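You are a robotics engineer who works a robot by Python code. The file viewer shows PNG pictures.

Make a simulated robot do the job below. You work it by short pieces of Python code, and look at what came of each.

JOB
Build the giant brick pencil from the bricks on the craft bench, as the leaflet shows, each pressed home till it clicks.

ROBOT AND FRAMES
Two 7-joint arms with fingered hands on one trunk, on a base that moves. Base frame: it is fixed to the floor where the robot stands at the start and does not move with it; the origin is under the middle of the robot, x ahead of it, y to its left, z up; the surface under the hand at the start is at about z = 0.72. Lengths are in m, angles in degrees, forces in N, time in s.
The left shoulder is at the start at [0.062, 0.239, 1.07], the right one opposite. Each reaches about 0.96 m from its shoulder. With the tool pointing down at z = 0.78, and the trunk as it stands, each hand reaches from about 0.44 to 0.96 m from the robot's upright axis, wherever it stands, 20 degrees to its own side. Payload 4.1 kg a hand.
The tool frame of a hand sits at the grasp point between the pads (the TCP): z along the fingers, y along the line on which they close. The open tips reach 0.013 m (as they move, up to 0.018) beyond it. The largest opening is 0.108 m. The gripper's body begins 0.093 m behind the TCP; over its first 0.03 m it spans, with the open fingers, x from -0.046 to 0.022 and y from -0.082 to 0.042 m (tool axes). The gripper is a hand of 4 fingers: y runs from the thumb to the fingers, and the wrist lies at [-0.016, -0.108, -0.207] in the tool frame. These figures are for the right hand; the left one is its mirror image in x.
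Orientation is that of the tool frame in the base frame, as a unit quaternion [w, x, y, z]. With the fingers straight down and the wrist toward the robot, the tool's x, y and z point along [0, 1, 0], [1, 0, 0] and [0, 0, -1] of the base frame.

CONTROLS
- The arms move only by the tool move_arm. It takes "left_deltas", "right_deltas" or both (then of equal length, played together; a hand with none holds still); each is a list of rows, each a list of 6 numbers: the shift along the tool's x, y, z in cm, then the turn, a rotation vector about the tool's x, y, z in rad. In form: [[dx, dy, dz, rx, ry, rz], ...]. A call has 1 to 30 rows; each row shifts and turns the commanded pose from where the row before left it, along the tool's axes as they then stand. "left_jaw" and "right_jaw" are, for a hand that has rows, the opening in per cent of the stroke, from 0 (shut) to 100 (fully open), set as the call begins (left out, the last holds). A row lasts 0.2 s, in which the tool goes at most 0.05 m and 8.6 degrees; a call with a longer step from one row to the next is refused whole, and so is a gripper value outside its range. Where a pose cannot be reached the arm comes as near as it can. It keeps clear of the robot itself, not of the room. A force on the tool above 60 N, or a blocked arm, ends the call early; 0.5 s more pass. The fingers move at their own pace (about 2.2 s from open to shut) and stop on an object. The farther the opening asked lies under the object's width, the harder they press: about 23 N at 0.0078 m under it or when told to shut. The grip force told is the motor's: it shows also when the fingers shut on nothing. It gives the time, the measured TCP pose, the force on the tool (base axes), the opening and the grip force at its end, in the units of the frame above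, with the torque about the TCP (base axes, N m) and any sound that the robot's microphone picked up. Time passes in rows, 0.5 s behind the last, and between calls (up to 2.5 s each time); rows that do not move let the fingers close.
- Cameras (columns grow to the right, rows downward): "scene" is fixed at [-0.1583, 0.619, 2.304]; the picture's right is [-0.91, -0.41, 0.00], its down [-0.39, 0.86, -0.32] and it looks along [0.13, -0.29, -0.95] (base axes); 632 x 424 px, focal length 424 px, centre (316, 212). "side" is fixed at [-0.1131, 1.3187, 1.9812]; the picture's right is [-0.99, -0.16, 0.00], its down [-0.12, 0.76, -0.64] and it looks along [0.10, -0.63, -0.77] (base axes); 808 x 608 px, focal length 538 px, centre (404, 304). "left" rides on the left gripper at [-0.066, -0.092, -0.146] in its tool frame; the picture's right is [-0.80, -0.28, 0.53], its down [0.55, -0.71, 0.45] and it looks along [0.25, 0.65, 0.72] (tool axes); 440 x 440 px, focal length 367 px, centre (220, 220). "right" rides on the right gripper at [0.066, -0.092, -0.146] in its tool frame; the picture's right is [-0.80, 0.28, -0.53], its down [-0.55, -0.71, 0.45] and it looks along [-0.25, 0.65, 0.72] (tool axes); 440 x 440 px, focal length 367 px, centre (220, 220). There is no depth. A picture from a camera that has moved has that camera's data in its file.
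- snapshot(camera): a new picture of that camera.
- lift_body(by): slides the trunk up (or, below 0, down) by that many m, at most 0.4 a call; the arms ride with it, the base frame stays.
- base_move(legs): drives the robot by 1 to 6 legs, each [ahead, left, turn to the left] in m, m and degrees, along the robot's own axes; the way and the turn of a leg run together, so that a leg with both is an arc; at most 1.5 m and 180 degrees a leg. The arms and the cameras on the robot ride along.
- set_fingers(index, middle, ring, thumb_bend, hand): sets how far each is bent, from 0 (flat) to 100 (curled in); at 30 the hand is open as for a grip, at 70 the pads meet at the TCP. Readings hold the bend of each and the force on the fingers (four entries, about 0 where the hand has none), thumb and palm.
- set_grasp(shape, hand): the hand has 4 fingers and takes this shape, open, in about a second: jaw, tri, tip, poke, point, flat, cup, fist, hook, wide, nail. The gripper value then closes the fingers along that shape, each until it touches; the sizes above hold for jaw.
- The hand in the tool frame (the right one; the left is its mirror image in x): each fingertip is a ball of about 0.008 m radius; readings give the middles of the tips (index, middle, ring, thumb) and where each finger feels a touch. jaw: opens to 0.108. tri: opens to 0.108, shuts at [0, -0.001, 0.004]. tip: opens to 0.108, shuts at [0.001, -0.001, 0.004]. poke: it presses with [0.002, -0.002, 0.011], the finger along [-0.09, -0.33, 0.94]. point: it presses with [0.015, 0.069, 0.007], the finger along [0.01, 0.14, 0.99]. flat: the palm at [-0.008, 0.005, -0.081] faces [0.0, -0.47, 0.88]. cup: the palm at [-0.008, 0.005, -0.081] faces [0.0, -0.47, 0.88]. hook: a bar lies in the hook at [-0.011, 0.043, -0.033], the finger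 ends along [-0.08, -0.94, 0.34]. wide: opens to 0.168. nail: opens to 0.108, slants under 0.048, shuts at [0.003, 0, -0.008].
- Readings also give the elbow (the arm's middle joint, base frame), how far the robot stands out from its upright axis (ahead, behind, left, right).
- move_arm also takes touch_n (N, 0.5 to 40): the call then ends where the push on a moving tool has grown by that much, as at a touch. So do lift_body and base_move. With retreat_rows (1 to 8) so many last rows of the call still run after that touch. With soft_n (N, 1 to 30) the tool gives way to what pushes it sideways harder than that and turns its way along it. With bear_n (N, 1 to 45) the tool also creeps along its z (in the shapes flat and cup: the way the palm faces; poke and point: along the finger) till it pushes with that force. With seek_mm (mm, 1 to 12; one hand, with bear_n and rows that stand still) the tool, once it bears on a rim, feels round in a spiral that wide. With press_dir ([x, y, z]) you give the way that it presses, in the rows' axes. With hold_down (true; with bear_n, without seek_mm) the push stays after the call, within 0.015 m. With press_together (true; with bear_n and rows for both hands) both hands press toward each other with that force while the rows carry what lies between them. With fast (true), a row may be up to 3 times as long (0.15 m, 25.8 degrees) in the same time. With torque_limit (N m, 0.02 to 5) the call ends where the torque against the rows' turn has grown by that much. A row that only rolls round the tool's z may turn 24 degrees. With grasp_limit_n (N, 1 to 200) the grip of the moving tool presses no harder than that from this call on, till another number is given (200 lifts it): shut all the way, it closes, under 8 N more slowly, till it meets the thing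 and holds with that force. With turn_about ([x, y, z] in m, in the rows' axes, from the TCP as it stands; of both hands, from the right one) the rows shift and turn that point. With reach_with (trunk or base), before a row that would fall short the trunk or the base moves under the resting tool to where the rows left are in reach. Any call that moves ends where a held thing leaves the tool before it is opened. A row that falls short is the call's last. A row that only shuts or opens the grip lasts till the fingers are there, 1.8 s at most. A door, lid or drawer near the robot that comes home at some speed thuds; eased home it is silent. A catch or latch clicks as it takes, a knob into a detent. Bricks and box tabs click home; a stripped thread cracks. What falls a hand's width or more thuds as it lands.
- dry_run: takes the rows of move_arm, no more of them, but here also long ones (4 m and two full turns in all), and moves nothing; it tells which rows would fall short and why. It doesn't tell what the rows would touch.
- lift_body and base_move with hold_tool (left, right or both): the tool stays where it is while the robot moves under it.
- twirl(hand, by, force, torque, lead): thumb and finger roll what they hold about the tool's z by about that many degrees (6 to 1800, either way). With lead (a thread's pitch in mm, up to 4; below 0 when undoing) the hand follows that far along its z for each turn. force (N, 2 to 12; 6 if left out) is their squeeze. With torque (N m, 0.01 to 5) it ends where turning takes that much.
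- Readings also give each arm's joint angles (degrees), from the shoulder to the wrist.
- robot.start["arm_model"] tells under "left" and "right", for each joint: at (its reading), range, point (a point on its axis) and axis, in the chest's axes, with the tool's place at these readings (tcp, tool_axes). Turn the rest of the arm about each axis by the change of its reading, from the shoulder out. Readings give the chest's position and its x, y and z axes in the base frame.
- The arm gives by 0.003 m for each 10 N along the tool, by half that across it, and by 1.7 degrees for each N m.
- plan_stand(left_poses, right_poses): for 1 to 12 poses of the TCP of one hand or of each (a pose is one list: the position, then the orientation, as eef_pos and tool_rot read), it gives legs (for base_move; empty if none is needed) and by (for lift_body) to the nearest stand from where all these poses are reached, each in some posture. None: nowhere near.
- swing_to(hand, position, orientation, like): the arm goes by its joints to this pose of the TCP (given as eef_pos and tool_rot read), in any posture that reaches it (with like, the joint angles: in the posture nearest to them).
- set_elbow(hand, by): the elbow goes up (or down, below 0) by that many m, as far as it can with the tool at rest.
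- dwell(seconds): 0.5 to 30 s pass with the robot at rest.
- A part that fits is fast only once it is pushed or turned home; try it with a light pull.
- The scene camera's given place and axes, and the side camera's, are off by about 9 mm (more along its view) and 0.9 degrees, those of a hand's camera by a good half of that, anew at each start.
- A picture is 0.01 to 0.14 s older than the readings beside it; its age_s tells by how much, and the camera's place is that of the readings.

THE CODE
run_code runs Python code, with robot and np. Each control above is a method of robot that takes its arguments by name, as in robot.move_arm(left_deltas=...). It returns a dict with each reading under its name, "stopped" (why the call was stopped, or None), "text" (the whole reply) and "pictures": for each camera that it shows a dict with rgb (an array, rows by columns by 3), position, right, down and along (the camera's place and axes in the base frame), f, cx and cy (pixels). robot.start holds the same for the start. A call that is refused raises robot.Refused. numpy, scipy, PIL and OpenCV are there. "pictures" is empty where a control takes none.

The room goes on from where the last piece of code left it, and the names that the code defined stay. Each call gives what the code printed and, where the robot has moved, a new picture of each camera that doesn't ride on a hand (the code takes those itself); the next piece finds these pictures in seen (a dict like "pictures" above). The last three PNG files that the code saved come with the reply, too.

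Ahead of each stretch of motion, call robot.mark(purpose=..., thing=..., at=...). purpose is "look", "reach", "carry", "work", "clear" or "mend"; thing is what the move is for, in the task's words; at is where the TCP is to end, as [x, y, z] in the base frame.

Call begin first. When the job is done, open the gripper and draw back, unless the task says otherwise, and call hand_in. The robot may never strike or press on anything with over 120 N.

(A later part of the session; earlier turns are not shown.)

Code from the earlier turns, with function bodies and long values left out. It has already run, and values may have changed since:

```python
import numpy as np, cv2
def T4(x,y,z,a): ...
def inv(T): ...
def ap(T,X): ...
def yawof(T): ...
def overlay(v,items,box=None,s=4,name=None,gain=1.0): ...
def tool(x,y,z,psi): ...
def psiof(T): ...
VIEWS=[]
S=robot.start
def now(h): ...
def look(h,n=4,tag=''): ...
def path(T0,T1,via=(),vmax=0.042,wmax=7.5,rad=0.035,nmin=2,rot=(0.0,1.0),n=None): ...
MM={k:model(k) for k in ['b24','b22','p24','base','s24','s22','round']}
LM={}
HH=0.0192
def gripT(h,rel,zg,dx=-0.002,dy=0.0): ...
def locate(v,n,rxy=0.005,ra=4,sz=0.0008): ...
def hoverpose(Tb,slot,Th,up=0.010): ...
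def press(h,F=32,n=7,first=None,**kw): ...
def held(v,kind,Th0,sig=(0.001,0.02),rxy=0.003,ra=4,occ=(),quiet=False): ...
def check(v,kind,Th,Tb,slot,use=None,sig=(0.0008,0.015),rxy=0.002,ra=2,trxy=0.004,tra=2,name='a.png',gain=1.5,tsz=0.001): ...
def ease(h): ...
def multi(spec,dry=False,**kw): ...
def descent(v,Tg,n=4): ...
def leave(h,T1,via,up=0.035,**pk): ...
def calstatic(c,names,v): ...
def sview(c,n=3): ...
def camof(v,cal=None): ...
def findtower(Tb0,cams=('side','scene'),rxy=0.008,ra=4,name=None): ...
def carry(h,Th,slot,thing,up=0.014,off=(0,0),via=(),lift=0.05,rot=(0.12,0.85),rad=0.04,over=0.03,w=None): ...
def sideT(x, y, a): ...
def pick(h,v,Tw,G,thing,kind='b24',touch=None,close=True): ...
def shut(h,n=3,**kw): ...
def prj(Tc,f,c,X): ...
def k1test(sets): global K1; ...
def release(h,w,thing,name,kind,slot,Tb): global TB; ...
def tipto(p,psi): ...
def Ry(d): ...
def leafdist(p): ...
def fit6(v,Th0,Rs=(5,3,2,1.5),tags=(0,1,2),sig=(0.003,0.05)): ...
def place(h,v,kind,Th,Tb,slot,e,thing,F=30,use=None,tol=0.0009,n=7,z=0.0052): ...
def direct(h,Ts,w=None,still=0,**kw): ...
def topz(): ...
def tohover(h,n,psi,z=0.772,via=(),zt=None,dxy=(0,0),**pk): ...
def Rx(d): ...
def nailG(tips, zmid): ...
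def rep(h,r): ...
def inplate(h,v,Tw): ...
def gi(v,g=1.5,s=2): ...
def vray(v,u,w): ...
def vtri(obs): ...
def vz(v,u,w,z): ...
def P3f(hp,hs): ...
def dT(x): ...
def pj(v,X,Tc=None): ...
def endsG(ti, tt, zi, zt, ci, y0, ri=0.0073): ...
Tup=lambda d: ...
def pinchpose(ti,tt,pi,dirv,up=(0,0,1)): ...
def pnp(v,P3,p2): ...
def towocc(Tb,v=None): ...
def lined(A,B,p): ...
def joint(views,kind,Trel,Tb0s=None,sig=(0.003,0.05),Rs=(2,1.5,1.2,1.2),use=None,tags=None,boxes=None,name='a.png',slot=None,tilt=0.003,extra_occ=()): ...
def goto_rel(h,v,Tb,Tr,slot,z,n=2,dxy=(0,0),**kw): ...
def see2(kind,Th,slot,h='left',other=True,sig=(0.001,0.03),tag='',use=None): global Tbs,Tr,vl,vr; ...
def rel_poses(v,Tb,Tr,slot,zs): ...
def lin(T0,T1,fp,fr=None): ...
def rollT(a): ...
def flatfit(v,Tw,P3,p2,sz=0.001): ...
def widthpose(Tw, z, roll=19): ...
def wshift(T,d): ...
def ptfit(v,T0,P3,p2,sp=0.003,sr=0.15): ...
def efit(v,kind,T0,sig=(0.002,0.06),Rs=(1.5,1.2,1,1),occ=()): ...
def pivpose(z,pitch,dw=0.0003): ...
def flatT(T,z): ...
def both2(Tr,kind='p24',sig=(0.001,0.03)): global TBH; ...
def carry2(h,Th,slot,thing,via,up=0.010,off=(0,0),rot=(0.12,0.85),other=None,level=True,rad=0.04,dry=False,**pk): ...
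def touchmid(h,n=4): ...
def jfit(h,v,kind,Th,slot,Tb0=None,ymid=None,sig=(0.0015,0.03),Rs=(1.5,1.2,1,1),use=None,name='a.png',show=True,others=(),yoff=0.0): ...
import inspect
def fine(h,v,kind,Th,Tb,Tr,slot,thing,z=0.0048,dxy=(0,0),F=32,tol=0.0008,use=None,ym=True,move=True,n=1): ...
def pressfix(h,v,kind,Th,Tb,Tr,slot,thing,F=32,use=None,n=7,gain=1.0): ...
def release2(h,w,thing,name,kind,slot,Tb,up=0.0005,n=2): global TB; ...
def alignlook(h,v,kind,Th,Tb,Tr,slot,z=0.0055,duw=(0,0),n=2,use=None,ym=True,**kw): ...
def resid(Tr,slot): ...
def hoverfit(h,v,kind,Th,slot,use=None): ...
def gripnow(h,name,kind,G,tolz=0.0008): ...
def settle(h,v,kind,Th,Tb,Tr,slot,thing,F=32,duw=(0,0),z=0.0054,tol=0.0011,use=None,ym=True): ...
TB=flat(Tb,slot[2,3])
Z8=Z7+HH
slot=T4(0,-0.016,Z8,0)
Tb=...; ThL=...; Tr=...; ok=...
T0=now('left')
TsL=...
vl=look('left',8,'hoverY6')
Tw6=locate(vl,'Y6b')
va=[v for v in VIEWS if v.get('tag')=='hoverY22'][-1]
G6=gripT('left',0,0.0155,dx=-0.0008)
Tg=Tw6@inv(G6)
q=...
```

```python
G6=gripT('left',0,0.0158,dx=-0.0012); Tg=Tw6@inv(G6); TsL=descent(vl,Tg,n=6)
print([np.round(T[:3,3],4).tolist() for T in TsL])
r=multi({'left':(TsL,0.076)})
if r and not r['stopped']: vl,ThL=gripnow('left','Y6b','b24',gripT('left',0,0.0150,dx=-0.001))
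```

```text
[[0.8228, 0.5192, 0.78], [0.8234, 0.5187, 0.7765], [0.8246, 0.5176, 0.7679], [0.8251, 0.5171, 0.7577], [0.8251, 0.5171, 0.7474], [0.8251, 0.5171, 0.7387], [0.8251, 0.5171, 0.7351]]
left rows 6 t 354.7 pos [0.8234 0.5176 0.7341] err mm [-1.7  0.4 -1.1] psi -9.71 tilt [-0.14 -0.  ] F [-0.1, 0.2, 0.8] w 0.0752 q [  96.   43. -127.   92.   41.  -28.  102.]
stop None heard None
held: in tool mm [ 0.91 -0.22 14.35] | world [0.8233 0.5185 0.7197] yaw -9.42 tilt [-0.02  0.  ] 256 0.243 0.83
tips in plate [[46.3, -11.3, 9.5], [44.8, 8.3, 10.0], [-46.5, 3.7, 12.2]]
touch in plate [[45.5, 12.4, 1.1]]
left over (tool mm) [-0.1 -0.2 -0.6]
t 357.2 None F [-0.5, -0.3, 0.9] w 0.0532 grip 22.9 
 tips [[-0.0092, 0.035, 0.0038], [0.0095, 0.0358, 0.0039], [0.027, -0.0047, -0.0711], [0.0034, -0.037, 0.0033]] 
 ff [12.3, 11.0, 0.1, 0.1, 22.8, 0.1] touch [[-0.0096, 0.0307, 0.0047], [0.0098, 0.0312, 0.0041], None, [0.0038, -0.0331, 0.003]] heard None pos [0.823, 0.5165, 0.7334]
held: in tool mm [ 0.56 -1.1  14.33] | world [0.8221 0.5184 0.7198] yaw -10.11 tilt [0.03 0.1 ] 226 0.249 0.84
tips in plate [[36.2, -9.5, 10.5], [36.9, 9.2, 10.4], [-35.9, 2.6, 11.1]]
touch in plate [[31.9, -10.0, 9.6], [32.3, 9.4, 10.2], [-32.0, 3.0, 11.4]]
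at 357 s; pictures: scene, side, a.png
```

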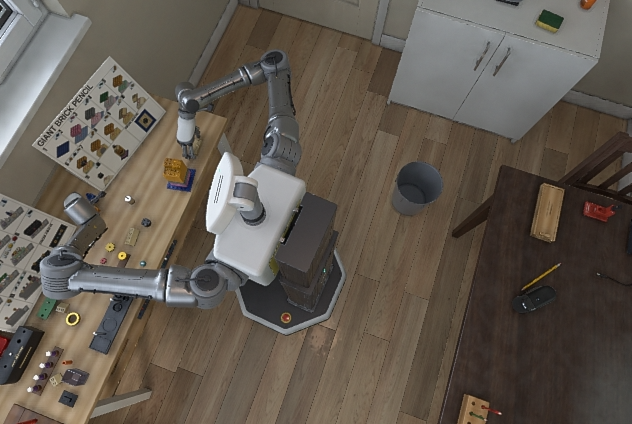

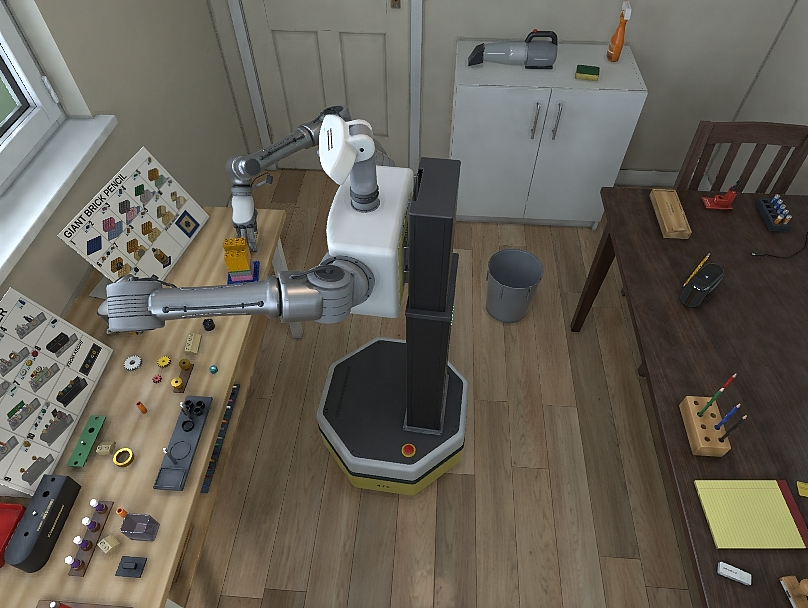

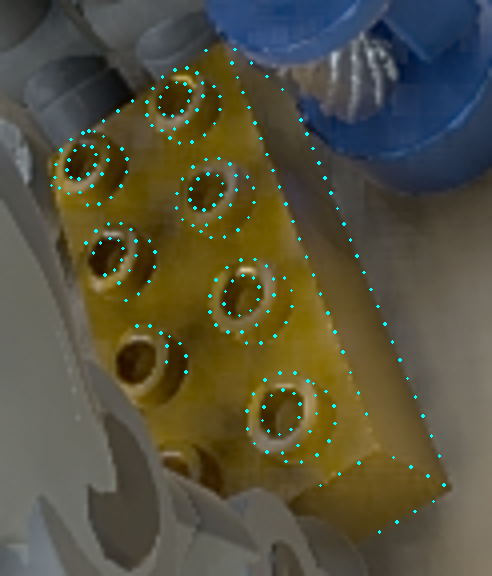

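```python
slot=T4(0,0.016,Z8,0)
T0=now('left')
via=[[T0[0,3],T0[1,3]+0.004,0.768],[0.76,0.538,0.785],[0.675,0.505,0.80],[0.60,0.41,0.84],[0.558,0.335,0.868]]
vl=carry2('left',ThL,slot,'yellow 2x4 brick (step 8, second)',via,up=0.010,off=(0,0.003),rad=0.028,vmax=0.03,rot=(0.25,0.8))
ThL,Tb,Tr=hoverfit('left',vl,'b24',ThL,slot)
```

```text
[[0.823, 0.518, 0.734, -10], [0.823, 0.519, 0.744, -10], [0.814, 0.523, 0.765, -10], [0.79, 0.53, 0.777, -10], [0.763, 0.534, 0.784, -10], [0.736, 0.529, 0.789, -9], [0.71, 0.519, 0.794, -7], [0.685, 0.507, 0.799, -4], [0.664, 0.49, 0.806, -1], [0.647, 0.469, 0.815, 2], [0.63, 0.448, 0.824, 5], [0.614, 0.427, 0.833, 8], [0.598, 0.405, 0.842, 11], [0.584, 0.382, 0.85, 14], [0.571, 0.359, 0.859, 16], [0.562, 0.333, 0.866, 16], [0.562, 0.305, 0.869, 16], [0.565, 0.283, 0.863, 16], [0.565, 0.281, 0.853, 16]]
left rows 18 t 361.3 pos [0.5659 0.277  0.8514] err mm [ 0.9 -3.8 -1.8] psi 16.54 tilt [-0.2   0.17] F [-0.1, 0.1, -0.5] w 0.0529 q [ 113.   21. -102.  124.   70.  -83.  146.]
stop None heard None
ff [11.5, 10.4, 0.0, 0.0, 22.0, 0.0]
held: in tool mm [ 0.32 -1.23 14.08] | world [0.5646 0.277  0.8374] yaw 15.66 tilt [ 0.39 -0.51] 223 0.243 0.87
tower top [0.5674 0.2615 0.8482] dz mm 0.09 yaw 15.89 tilt [ 0.16 -0.01] 1099 0.322 0.78
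brick vs its place: mm [ 1.53 -0.32  8.36] deg [ 0.55  0.09 -0.23]
in tool [ 0.6 -0.9 14.4] | tower [0.5671 0.2616 0.7201] 15.93 | du,dw,dz [ 1.79 -0.07  8.1 ] deg [ 0.85 -0.01 -0.29] 1341 0.278 0.82
in tool [ 0.5 -1.2 14.1] | tower [0.5671 0.2616 0.7201] 15.93 | du,dw,dz [ 1.49 -0.16  8.44] deg [ 0.94  0.13 -0.23] 1338 0.279 0.83
t 361.3 None F [-0.1, 0.1, -0.5] w 0.0529 grip 22.8 
 tips [[-0.0102, 0.0347, 0.0037], [0.0086, 0.0363, 0.0034], [0.027, -0.0047, -0.0711], [0.0034, -0.037, 0.0033]] 
 ff [11.5, 10.4, 0.0, 0.0, 22.0, 0.0] touch [[-0.0102, 0.031, 0.0041], [0.0106, 0.031, 0.0039], None, [0.0035, -0.0325, 0.003]] heard None pos [0.5665, 0.2774, 0.85]
at 361 s; pictures: scene, side, a.png
```

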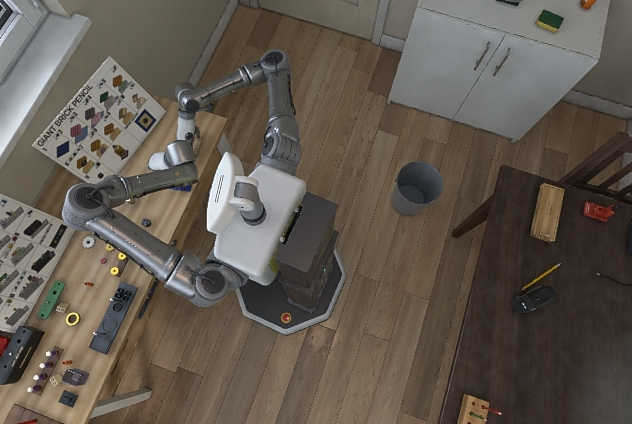

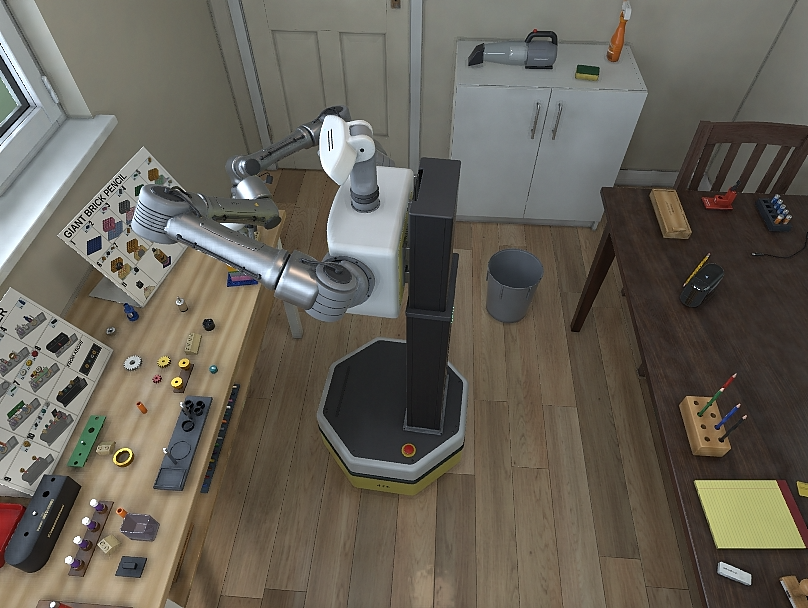

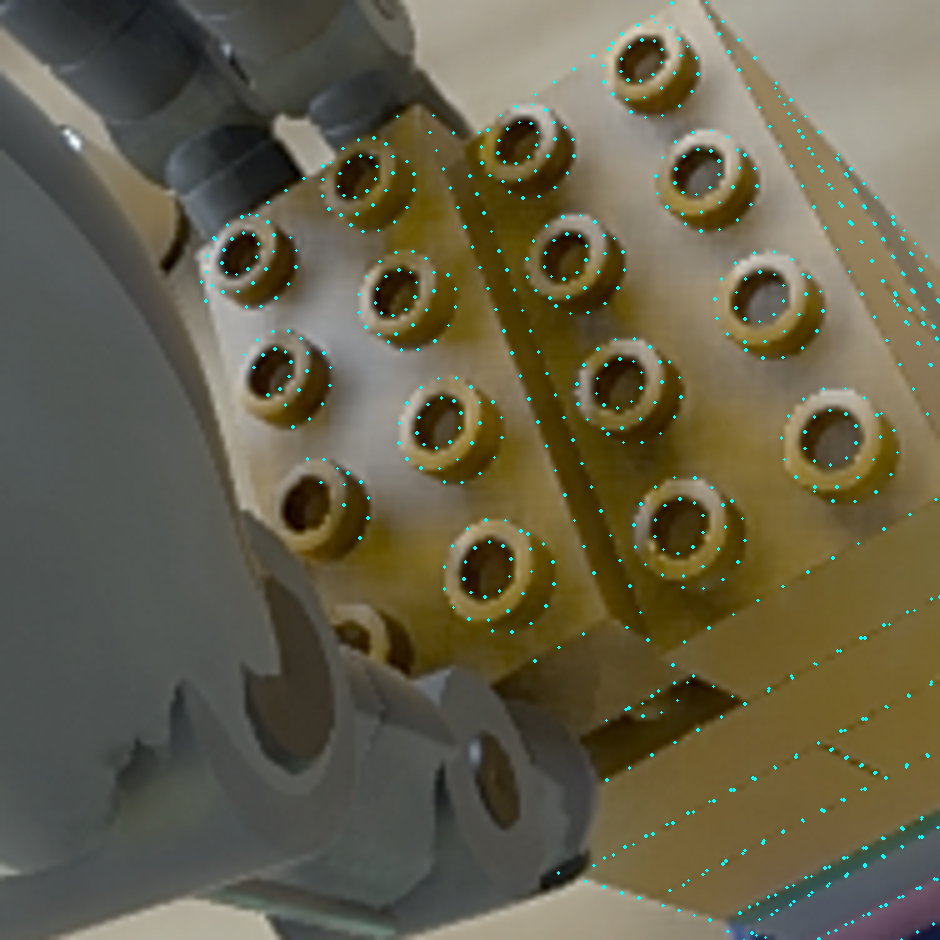

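```python
vl,ThL,Tb,Tr,ok=settle('left',vl,'b24',ThL,Tb,Tr,slot,'yellow 2x4 brick (step 8, second)',F=32,duw=(0.0002,-0.0002),z=0.0052,tol=0.0007); print(ok); rep('left',S)
```

```text
left rows 2 t 362.2 pos [0.5663 0.2782 0.8481] psi 17.07 F [-0.5, -0.4, -0.4] w 0.053 stop None heard None
in tool [ 0.4 -1.  14.5] | tower [0.5683 0.2628 0.7183] 16.01 | du,dw,dz [ 0.94 -0.13  6.57] deg [ 0.09 -0.13 -0.29] 1345 0.285 0.81
F [-0.5, -0.4, -0.4] ff [11.3, 10.6, 0.0, 0.0, 21.9, 0.0]
left rows 1 t 362.9 pos [0.5655 0.2776 0.8483] psi 17.0 F [-0.2, -0.2, 0.4] w 0.0532 stop None heard None
in tool [ 0.4 -1.  14.4] | tower [0.5685 0.2616 0.7195] 15.9 | du,dw,dz [0.4  0.46 5.6 ] deg [-0.03 -0.15 -0.23] 1339 0.27 0.83
F [-0.2, -0.2, 0.4] ff [11.4, 10.7, 0.0, 0.0, 22.0, 0.1]
press t 364.8 HEARD click F [-1.7, 3.9, 28.9] M [0.05, 0.05, -0.02] ff [12.5, 12.7, 0.1, 0.0, 25.4, 0.0] touch [[-0.0097, 0.0305, 0.003], [0.0092, 0.0301, 0.0033], None, [0.0044, -0.0339, 0.0031]] None
in tool [ 1.  -1.4 11.8] | tower [0.5696 0.261  0.7195] 15.97 | du,dw,dz [ 0.9   0.39 -0.99] deg [-0.11 -0.69 -0.4 ] 1318 0.296 0.82
True
t 364.8 None F [-1.7, 3.9, 28.9] w 0.054 grip 22.1 
 tips [[-0.0093, 0.0336, 0.0034], [0.0097, 0.0348, 0.0029], [0.027, -0.0047, -0.0711], [0.0036, -0.0385, 0.0033]] 
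 ff [12.5, 12.7, 0.1, 0.0, 25.4, 0.0] touch [[-0.0097, 0.0305, 0.003], [0.0092, 0.0301, 0.0033], None, [0.0044, -0.0339, 0.0031]] heard click pos [0.5658, 0.2771, 0.839]
at 365 s; pictures: scene, side, a.png, b.png
```

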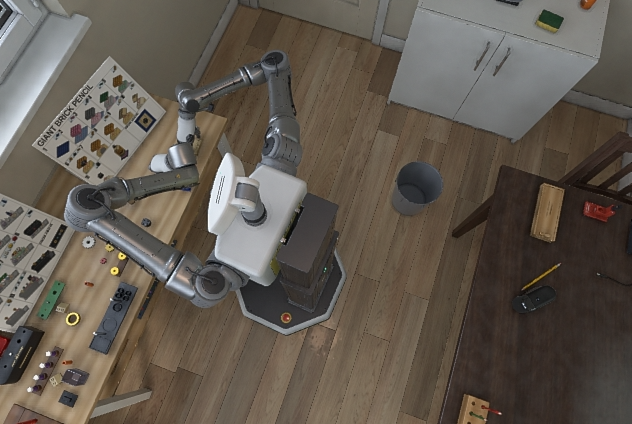

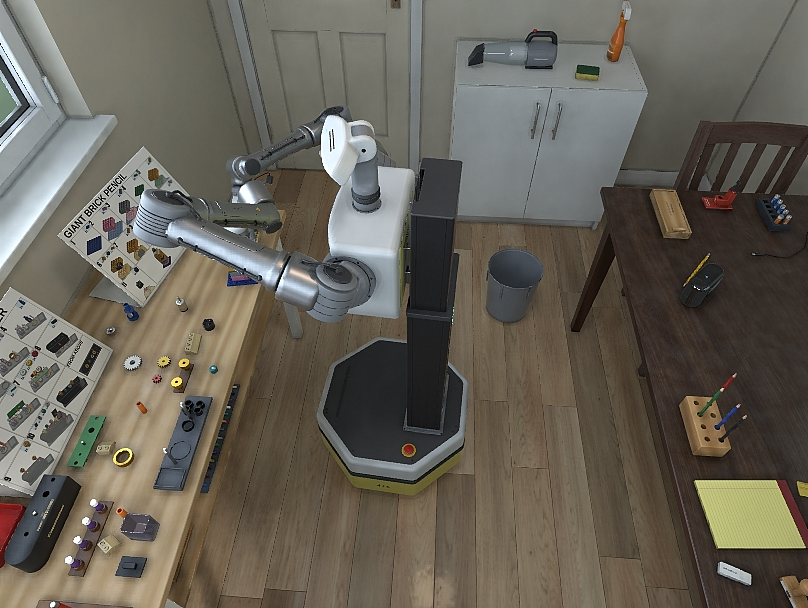

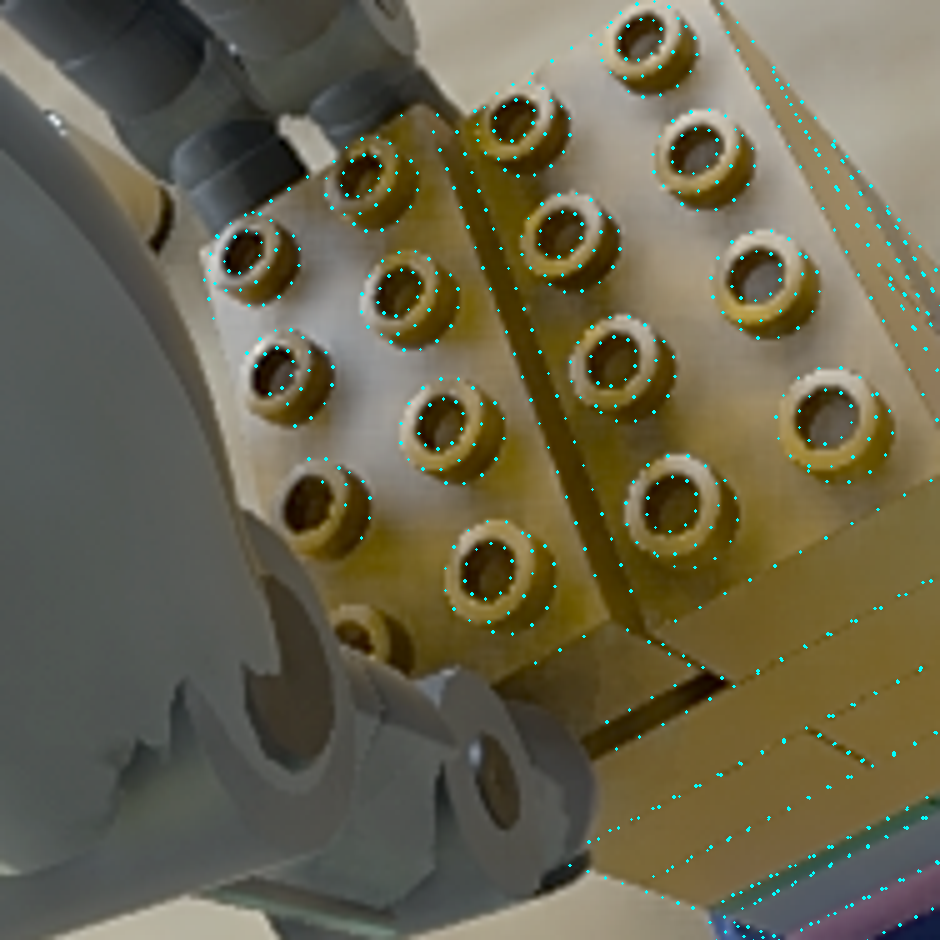

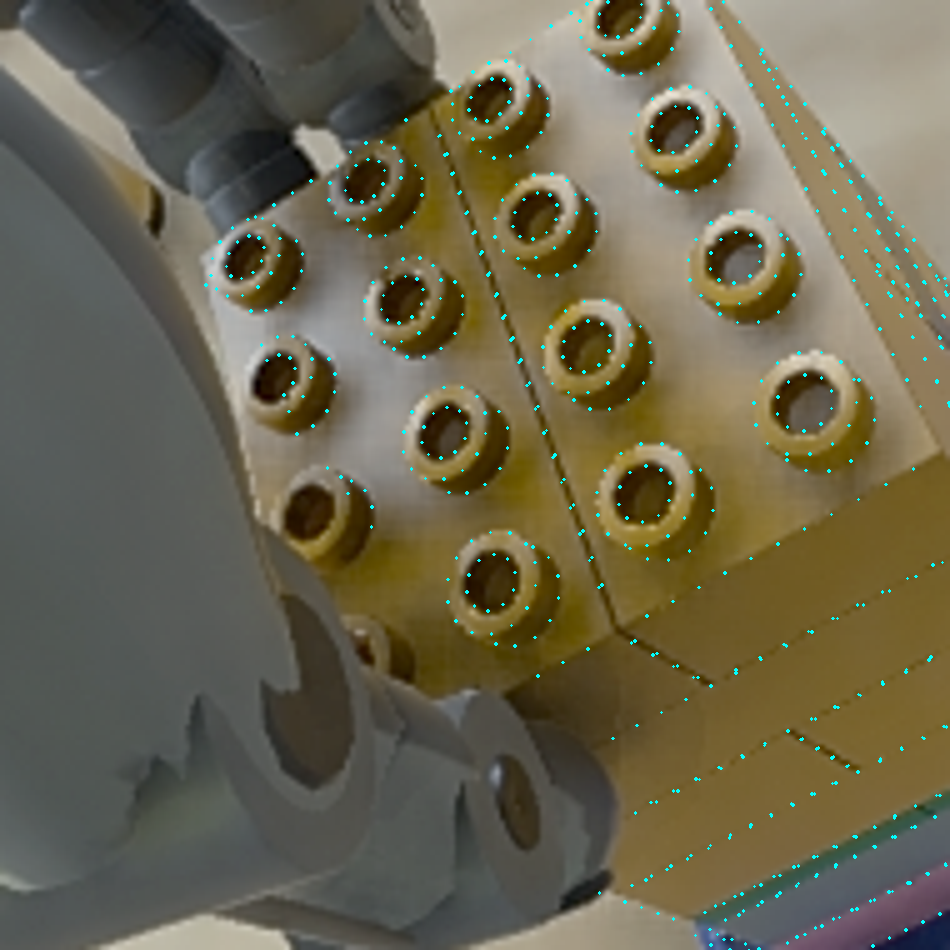

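```python
vl=release2('left',0.072,'yellow 2x4 brick (step 8, second)','Y8b','b24',slot,Tb,up=-0.0003)
print(TB[:3,3].round(4),yawof(TB),topz())
T0=now('left'); q=LM['T2']; print(q)
TsL=path(T0,tool(q[0]+0.003,q[1]-0.001,0.785,q[3]),via=[[T0[0,3],T0[1,3],0.888],[0.605,0.49,0.85]],rad=0.014,rot=(0.15,0.9),vmax=0.042,wmax=8)
print([np.round(T[:3,3],3).tolist()+[round(psiof(T))] for T in TsL])
robot.mark(purpose='reach',thing='tan 2x4 slopes (step 9)',at=[float(q[0]),float(q[1]),0.735])
r=multi({'left':(TsL,None)})
vl=look('left',8,'hoverT2'); TwT2=locate(vl,'T2'); TwR=locate(vl,'round')
overlay(vl,[(camof(vl),TwT2,MM['s24']),(camof(vl),TwR,MM['round'])],box=(0,0,440,440),s=2,name='b.png',gain=1.2)
vr=look('right',6,'aroundT1'); TwT1=locate(vr,'T1'); inplate('right',vr,TwT1)
overlay(vr,[(camof(vr),TwT1,MM['s24'])],s=4,name='c.png',gain=1.1)
```

```text
ease [ 0.045 -0.003 -1.33   0.     0.     0.   ] F [0.8, 0.2, 2.7] [12.0, 11.5, 0.0, 0.1, 22.3, 0.1] None None
open t 367.2 w 0.0725 F [-0.2, -0.1, 0.2] [0.0, 0.0, 0.0, 0.1, 0.0, 0.1] None
tower top [0.5681 0.2607 0.8479] dz mm -0.18 yaw 15.89 tilt [-0.11 -0.03] 577 0.343 0.75
[0.5681 0.2607 0.7201] 15.887430153775208 0.8526
[  0.61556481   0.54855      0.         -78.09634071]
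[[0.565, 0.277, 0.84, 17], [0.565, 0.277, 0.855, 17], [0.566, 0.284, 0.886, 17], [0.571, 0.306, 0.883, 10], [0.574, 0.327, 0.879, 2], [0.578, 0.348, 0.875, -5], [0.582, 0.368, 0.872, -13], [0.586, 0.389, 0.868, -21], [0.59, 0.41, 0.864, -29], [0.594, 0.43, 0.861, -37], [0.598, 0.451, 0.857, -44], [0.602, 0.471, 0.853, -52], [0.605, 0.491, 0.847, -60], [0.609, 0.506, 0.832, -68], [0.612, 0.52, 0.816, -75], [0.616, 0.538, 0.796, -78], [0.619, 0.548, 0.785, -78]]
left rows 16 t 370.9 pos [0.619  0.5475 0.7839] err mm [ 0.4 -0.1 -1.1] psi -78.34 tilt [0.07 0.12] F [-0.9, 0.4, -0.2] w 0.0722 q [ 111.   60. -147.  116.   27.   13.   53.]
stop None heard None
held: in tool mm [-2.42 -1.63 64.89] | world [0.6164 0.5487 0.719 ] yaw -78.07 tilt [ 0.01 -0.  ] 195 0.236 0.85
held: in tool mm [-34.58  64.12  65.44] | world [0.5982 0.4778 0.7183] yaw 14.54 tilt [-0.    0.01] 157 0.362 0.8
held: in tool mm [-0.68  0.29 16.08] | world [0.5834 0.1173 0.7192] yaw 99.2 tilt [-0.01 -0.01] 166 0.261 0.85
tips in plate [[45.0, 11.6, 11.9], [45.7, -8.7, 12.5], [-46.1, -5.1, 13.2]]
at 371 s; pictures: scene, side, a.png, b.png, c.png
```

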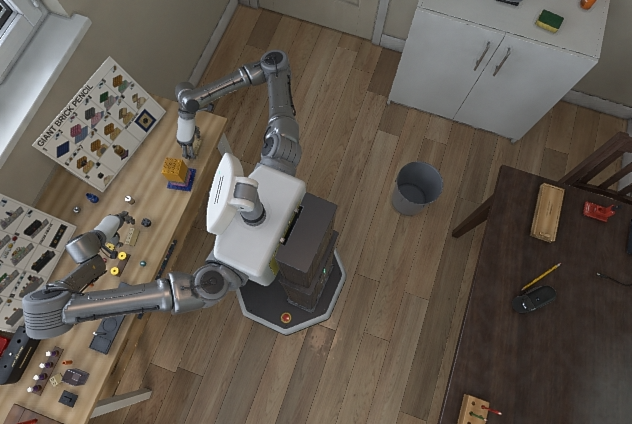

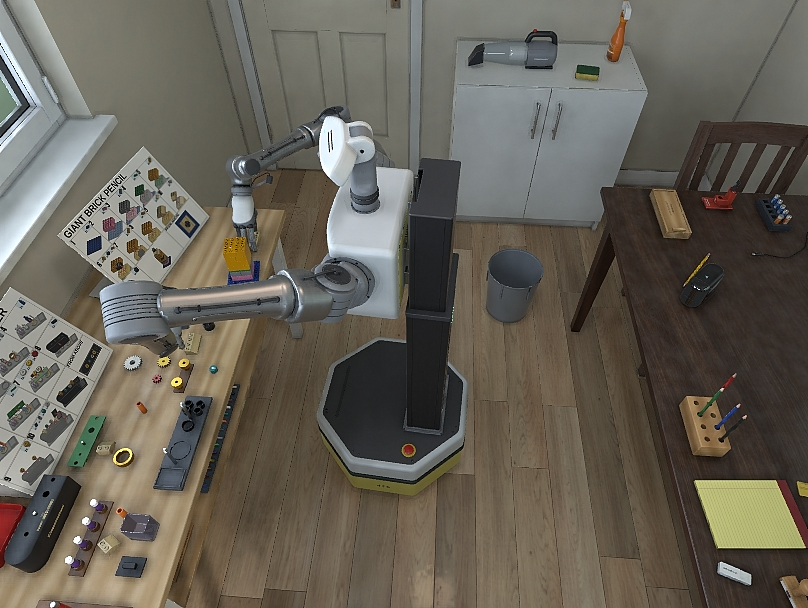

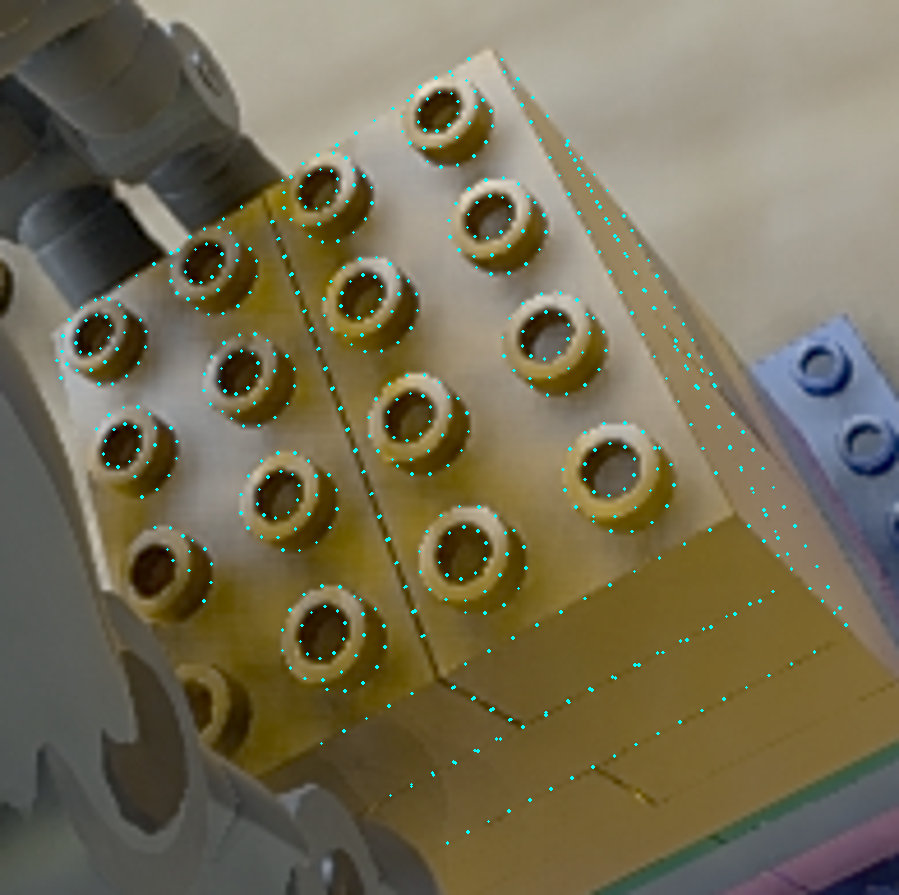

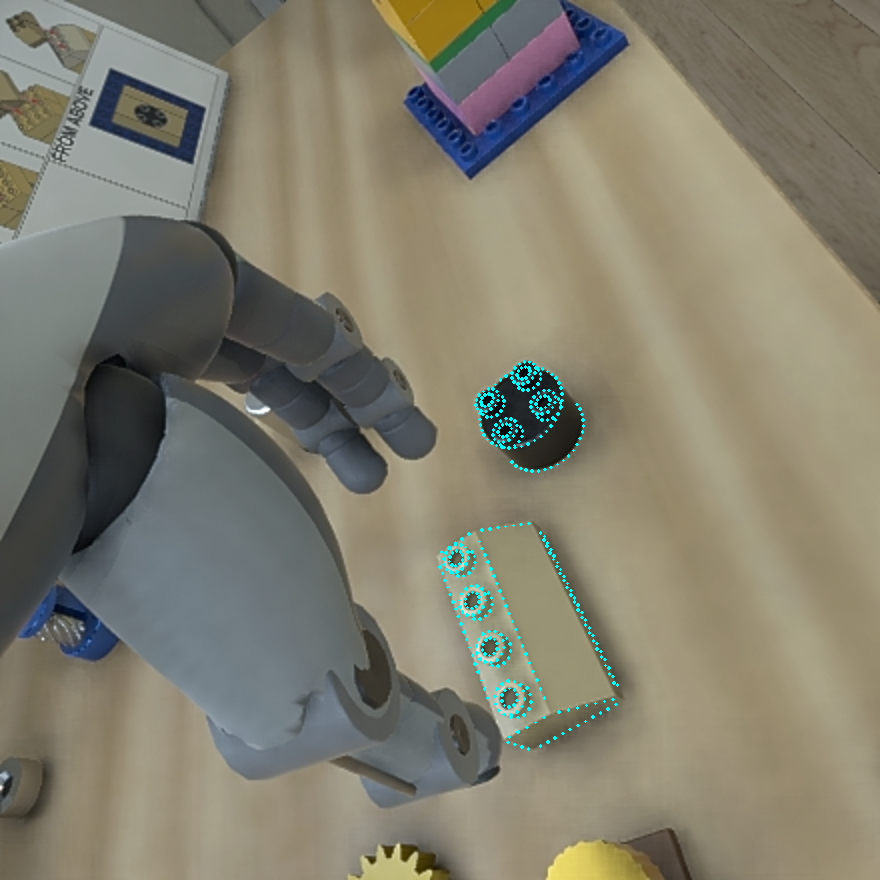

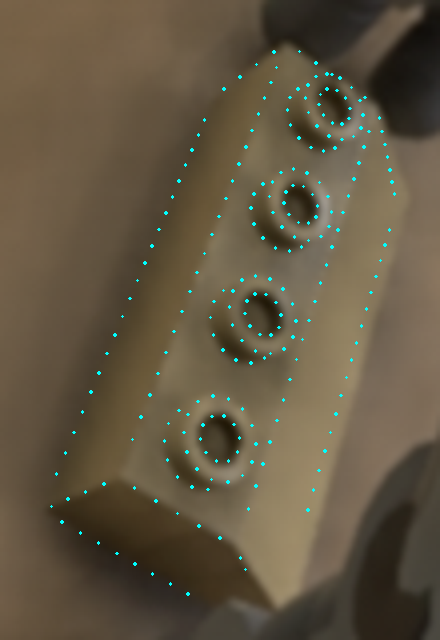

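```python
vb=[v for v in VIEWS if v.get('tag')=='hoverY7'][-1]
print('knob top centre',vz(vb,275,64,0.756))
GT2=gripT('left',0,0.0138,dx=0.003); TgL=TwT2@inv(GT2); print(GT2.round(4),(inv(TwT2)@TgL)[:3,3].round(4))
for z in (0.752,0.756,0.76):
    P=np.array([vz(vl,u,w,z) for u,w in [(300,420.5),(285,424),(275,435),(315,425),(327,433)]]); print(z,(ap(inv(TgL),P)*1000).round(1).tolist())
print('round',(ap(inv(TgL),TwR[None,:3,3])*1000).round(1))
vr,ThR=gripnow('right','T1','s24',gripT('right',0,0.0134,dx=-0.0033))
```

```text
knob top centre [0.60465522 0.63168202 0.756     ]
[[ 0.      1.      0.     -0.003 ]
 [ 1.      0.      0.      0.    ]
 [ 0.      0.     -1.      0.0138]
 [ 0.      0.      0.      1.    ]] [0.     0.003  0.0138]
0.752 [[-6.7, -66.9, -19.2], [0.7, -65.4, -19.2], [7.2, -67.6, -19.2], [-12.4, -71.0, -19.2], [-15.9, -75.7, -19.2]]
0.756 [[-8.1, -67.6, -23.2], [-0.9, -66.2, -23.2], [5.5, -68.3, -23.2], [-13.6, -71.7, -23.2], [-17.1, -76.2, -23.2]]
0.76 [[-9.4, -68.4, -27.2], [-2.4, -67.0, -27.2], [3.9, -69.1, -27.2], [-14.8, -72.4, -27.2], [-18.2, -76.8, -27.2]]
round [[-35.5  65.6  14.5]]
held: in tool mm [-0.67  0.28 16.06] | world [0.5834 0.1173 0.7192] yaw 99.19 tilt [-0.01 -0.01] 169 0.257 0.85
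tips in plate [[45.0, 11.6, 11.9], [45.8, -8.7, 12.5], [-46.1, -5.1, 13.2]]
left over (tool mm) [2.6 0.3 2.7]
t 372.4 None F [0.3, 0.3, -0.2] w 0.0548 grip 23.0 
 tips [[0.0095, 0.0366, 0.0039], [-0.0099, 0.0352, 0.0038], [-0.0266, -0.0086, -0.0647], [-0.0044, -0.0377, 0.0029]] 
 ff [11.6, 11.5, 0.0, 0.1, 23.1, 0.0] touch [[0.0099, 0.0307, 0.0041], [-0.0098, 0.0308, 0.0041], None, [-0.004, -0.0332, 0.003]] heard None pos [0.5785, 0.1158, 0.7332]
held: in tool mm [-2.93 -1.2  13.51] | world [0.583  0.1148 0.7203] yaw 100.8 tilt [-0.4 -0.4] 174 0.268 0.88
tips in plate [[38.1, 11.6, 9.6], [36.3, -7.8, 9.6], [-36.5, -0.8, 10.7]]
touch in plate [[32.2, 12.1, 9.4], [31.9, -7.6, 9.3], [-32.0, -0.5, 10.6]]
at 372 s; pictures: scene, side, a.png
```

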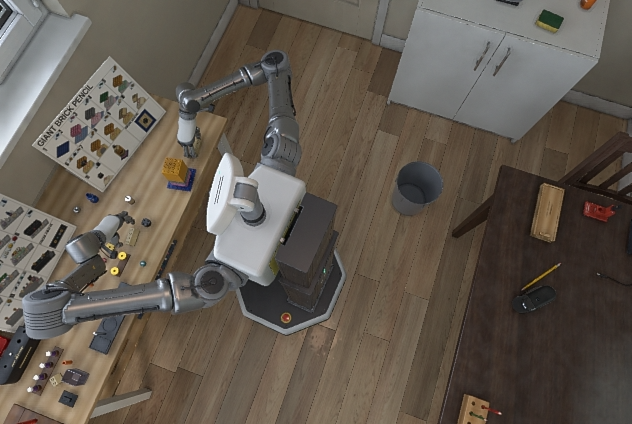

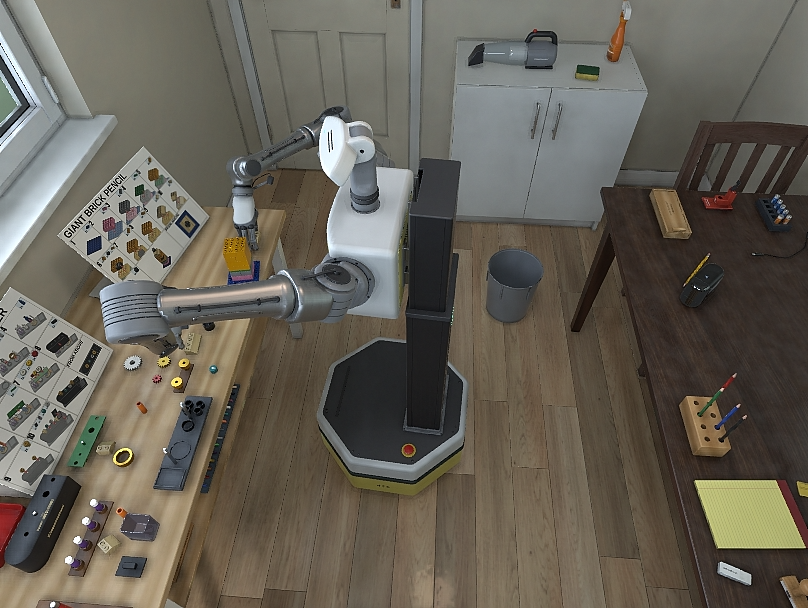

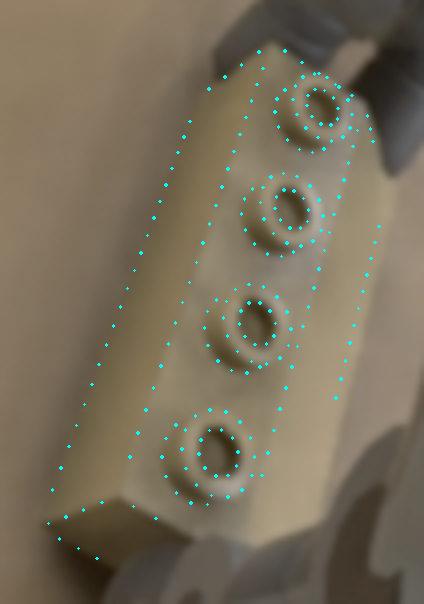

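```python
Z9=Z8+HH; slot=T4(0.016,0,Z9,90)
T0=now('right')
via=[[T0[0,3],T0[1,3],0.78],[0.598,0.135,0.84],[0.602,0.185,0.886]]
vr=carry2('right',ThR,slot,'tan 2x4 slope (step 9, far)',via,up=0.009,rad=0.028,vmax=0.028,rot=(0.2,0.8))
ThR,Tb,Tr=hoverfit('right',vr,'s24',ThR,slot)
```

```text
[[0.58, 0.115, 0.734, 100], [0.58, 0.115, 0.743, 100], [0.58, 0.116, 0.765, 100], [0.584, 0.119, 0.79, 100], [0.59, 0.126, 0.814, 101], [0.596, 0.137, 0.836, 101], [0.599, 0.153, 0.856, 102], [0.601, 0.172, 0.873, 103], [0.599, 0.195, 0.884, 104], [0.593, 0.22, 0.886, 105], [0.586, 0.245, 0.886, 105], [0.581, 0.264, 0.879, 105], [0.58, 0.266, 0.871, 105]]
right rows 12 t 376.0 pos [0.5808 0.2688 0.8704] err mm [ 0.4  3.2 -0.2] psi 104.83 tilt [-0.57 -0.01] F [0.3, 0.0, -0.3] w 0.0531 q [ 62.  58. -48. 122. 107. -71. -32.]
stop None heard None
ff [11.5, 11.9, 0.1, 0.1, 23.4, 0.0]
held: in tool mm [-2.5  -1.94 15.23] | world [0.5835 0.2676 0.8551] yaw 107.85 tilt [-2.13  0.06] 182 0.314 0.79
tower top [0.5684 0.2615 0.8465] dz mm -1.61 yaw 15.58 tilt [ 0.04 -0.1 ] 1029 0.357 0.75
brick vs its place: mm [ 1.75 -0.2   8.64] deg [-2.03  0.77  2.28]
in tool [-3.1 -1.3 16. ] | tower [0.5684 0.2619 0.7181] 15.54 | du,dw,dz [0.76 2.27 8.21] deg [-0.49 -2.68  2.41] 1237 0.307 0.81
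in tool [-3.3 -1.1 16.3] | tower [0.5684 0.2619 0.7181] 15.53 | du,dw,dz [0.88 2.51 7.93] deg [-0.3  -2.71  2.49] 1234 0.311 0.81
t 376.0 None F [0.3, 0.0, -0.3] w 0.0531 grip 22.6 
 tips [[0.0095, 0.0352, 0.0044], [-0.0094, 0.0365, 0.0037], [-0.0271, -0.0042, -0.0713], [-0.0044, -0.0377, 0.0029]] 
 ff [11.5, 11.9, 0.1, 0.1, 23.4, 0.0] touch [[0.0096, 0.0299, 0.0039], [-0.0096, 0.031, 0.004], None, [-0.0033, -0.0329, 0.0027]] heard None pos [0.5809, 0.2673, 0.871]
at 376 s; pictures: scene, side, a.png
```

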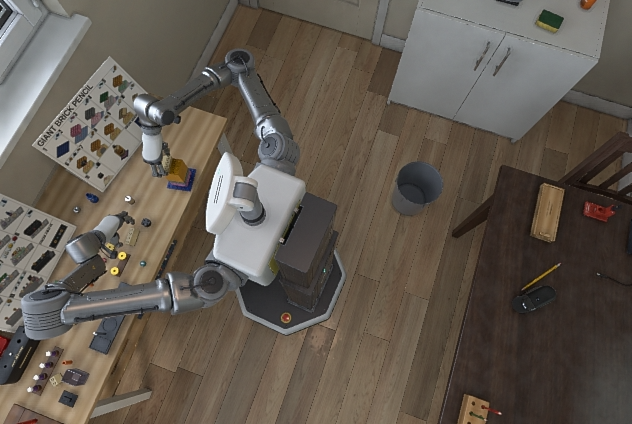

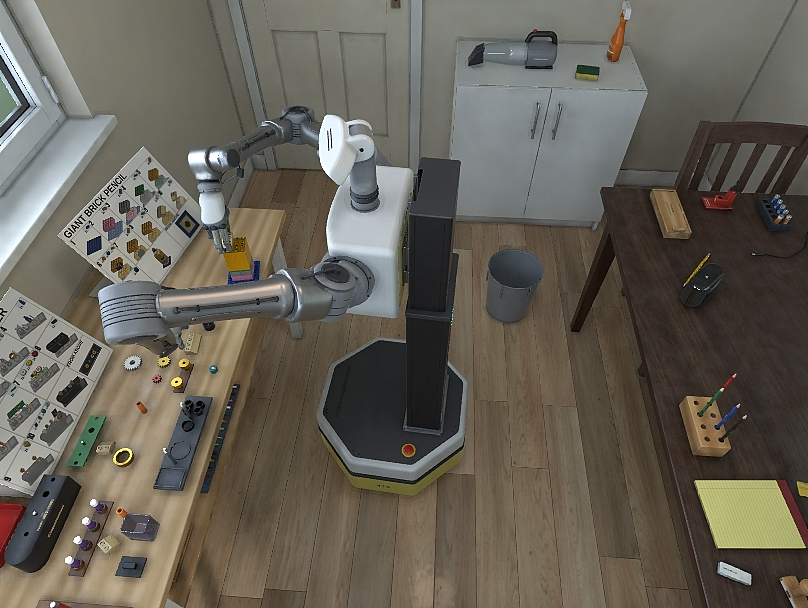

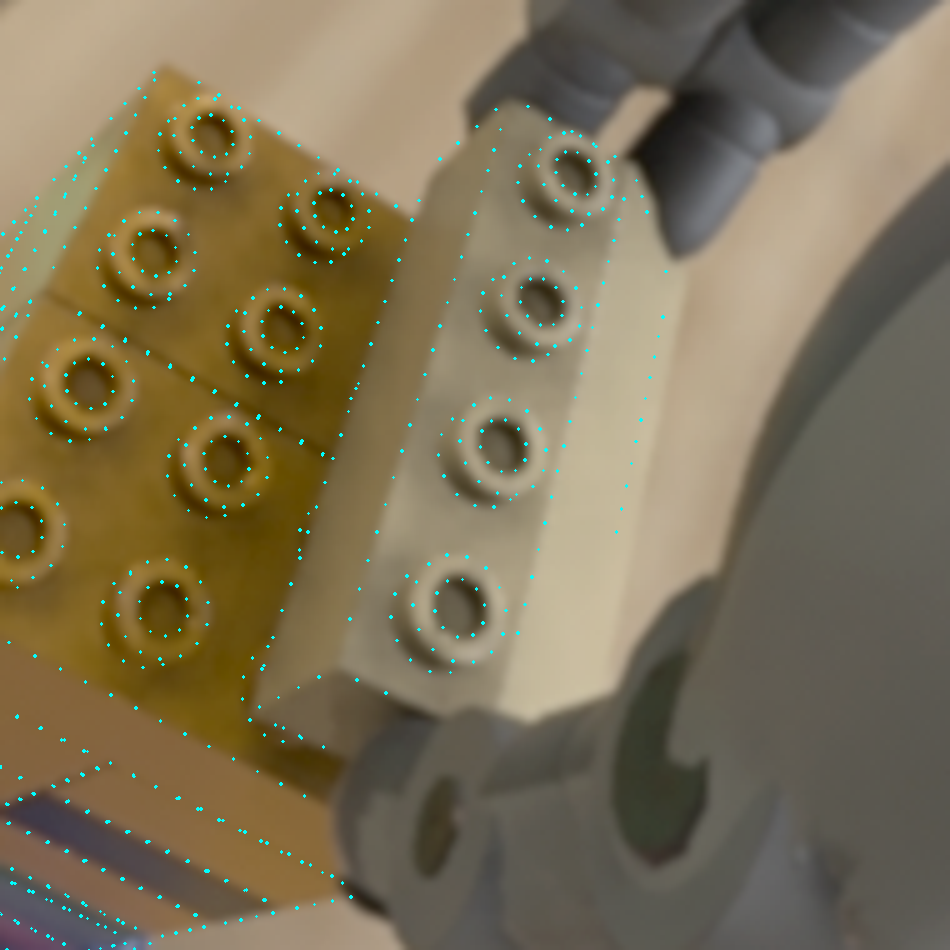

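```python
m=MM['s24']; print({k:(np.shape(x) if hasattr(x,'shape') else x) for k,x in m.items()})
P=m['P']; print(np.unique(P[np.abs(P[:,1]+0.0159)<0.0003][:,2].round(4)))
for sg in (0.03,0.1):
    Th,Tb2,Tr2=jfit('right',vr,'s24',ThR,slot,Tb0=Tb,ymid=touchmid('right'),sig=(0.002,sg),Rs=(4,3,2,1.5,1.2,1),use=['Y8a','Y8b','Y7a','Y7b'],name='a.png')
vg=[v for v in VIEWS if v.get('tag')=='aroundT1'][-1]
overlay(vg,[(camof(vg),TwT1,MM['s24'])],s=7,name='b.png',gain=1.5)
```

```text
{'P': (311, 3), 'T': (311, 3), 'tag': (311,), 'planes': (7, 4), 'studs': (4, 2), 'h': 0.0192, 'kind': 's24', 'D': {'p': 0.016, 'h': 0.0192, 'hp': 0.0064, 'hb': 0.0064, 'rs': 0.0046, 'ri': 0.0025, 'hs': 0.0042, 'gap': 0.0001, 'lip': 0.0035}}
[0.0005 0.0035]
in tool [-3.2 -1.3 16.1] | tower [0.5685 0.262  0.718 ] 15.53 | du,dw,dz [0.76 2.28 8.24] deg [-0.45 -2.76  2.42] 483 0.287 0.85
in tool [-3.2 -1.3 16.1] | tower [0.5685 0.262  0.718 ] 15.53 | du,dw,dz [0.76 2.28 8.25] deg [-0.45 -2.77  2.42] 482 0.287 0.86
at 376 s; pictures: a.png, b.png
```

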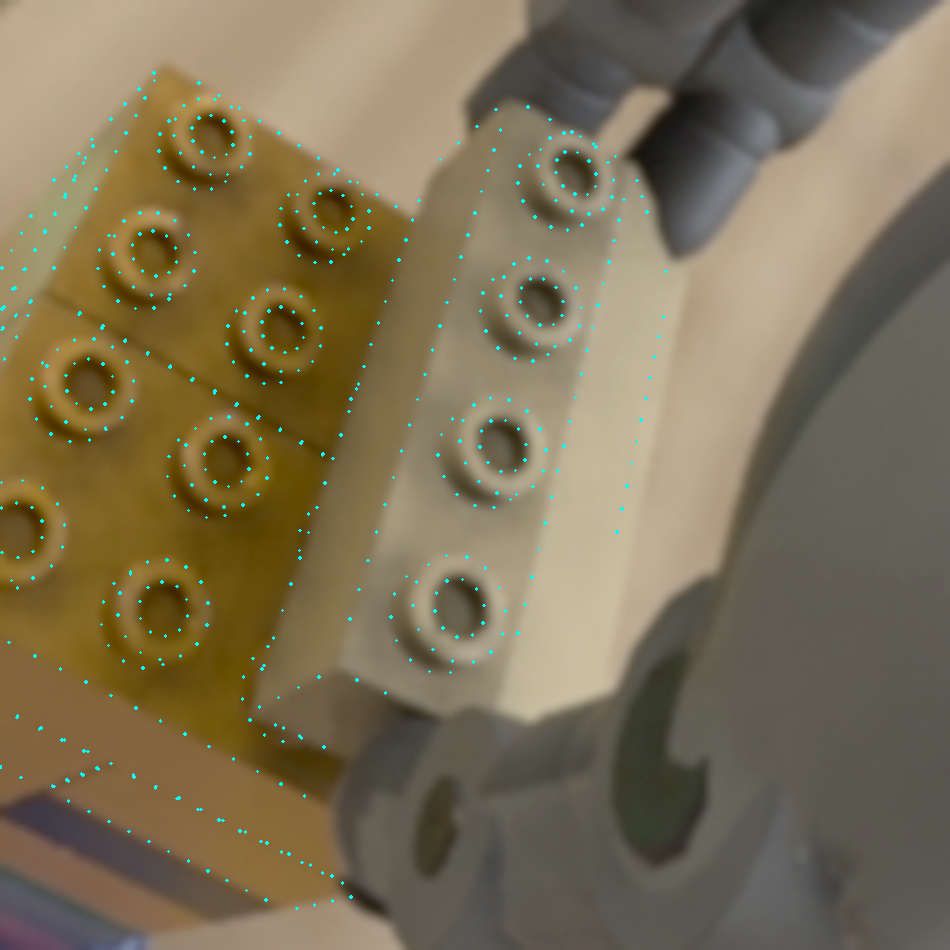

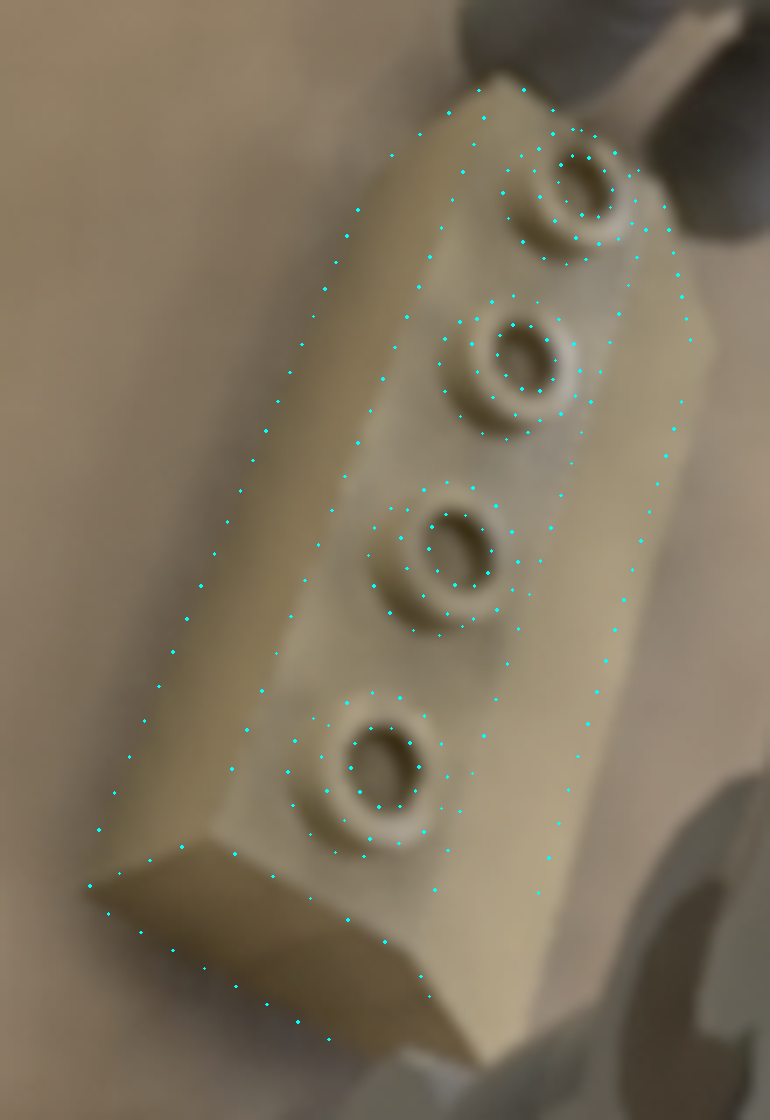

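```python
c=[k for k,f in globals().items() if inspect.isfunction(f) and 'lip' in str(f.__code__.co_consts)]
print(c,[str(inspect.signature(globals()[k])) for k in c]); print(MM['s24']['planes'].round(4), np.unique(MM['s24']['tag'],return_counts=True))
```

```text
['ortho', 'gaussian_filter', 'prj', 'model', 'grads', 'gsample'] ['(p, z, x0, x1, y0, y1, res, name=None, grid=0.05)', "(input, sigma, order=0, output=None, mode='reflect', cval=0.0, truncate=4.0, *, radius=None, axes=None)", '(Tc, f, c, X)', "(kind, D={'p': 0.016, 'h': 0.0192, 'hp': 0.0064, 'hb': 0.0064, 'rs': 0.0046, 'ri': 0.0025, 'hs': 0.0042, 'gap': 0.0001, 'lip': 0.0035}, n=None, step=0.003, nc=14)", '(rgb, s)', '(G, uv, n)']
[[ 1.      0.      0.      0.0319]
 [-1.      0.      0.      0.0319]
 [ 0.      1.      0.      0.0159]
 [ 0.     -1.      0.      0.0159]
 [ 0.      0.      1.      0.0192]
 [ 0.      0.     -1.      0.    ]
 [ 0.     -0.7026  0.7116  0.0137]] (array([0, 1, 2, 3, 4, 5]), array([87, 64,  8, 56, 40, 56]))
at 376 s; pictures: none, as the robot has not moved
```

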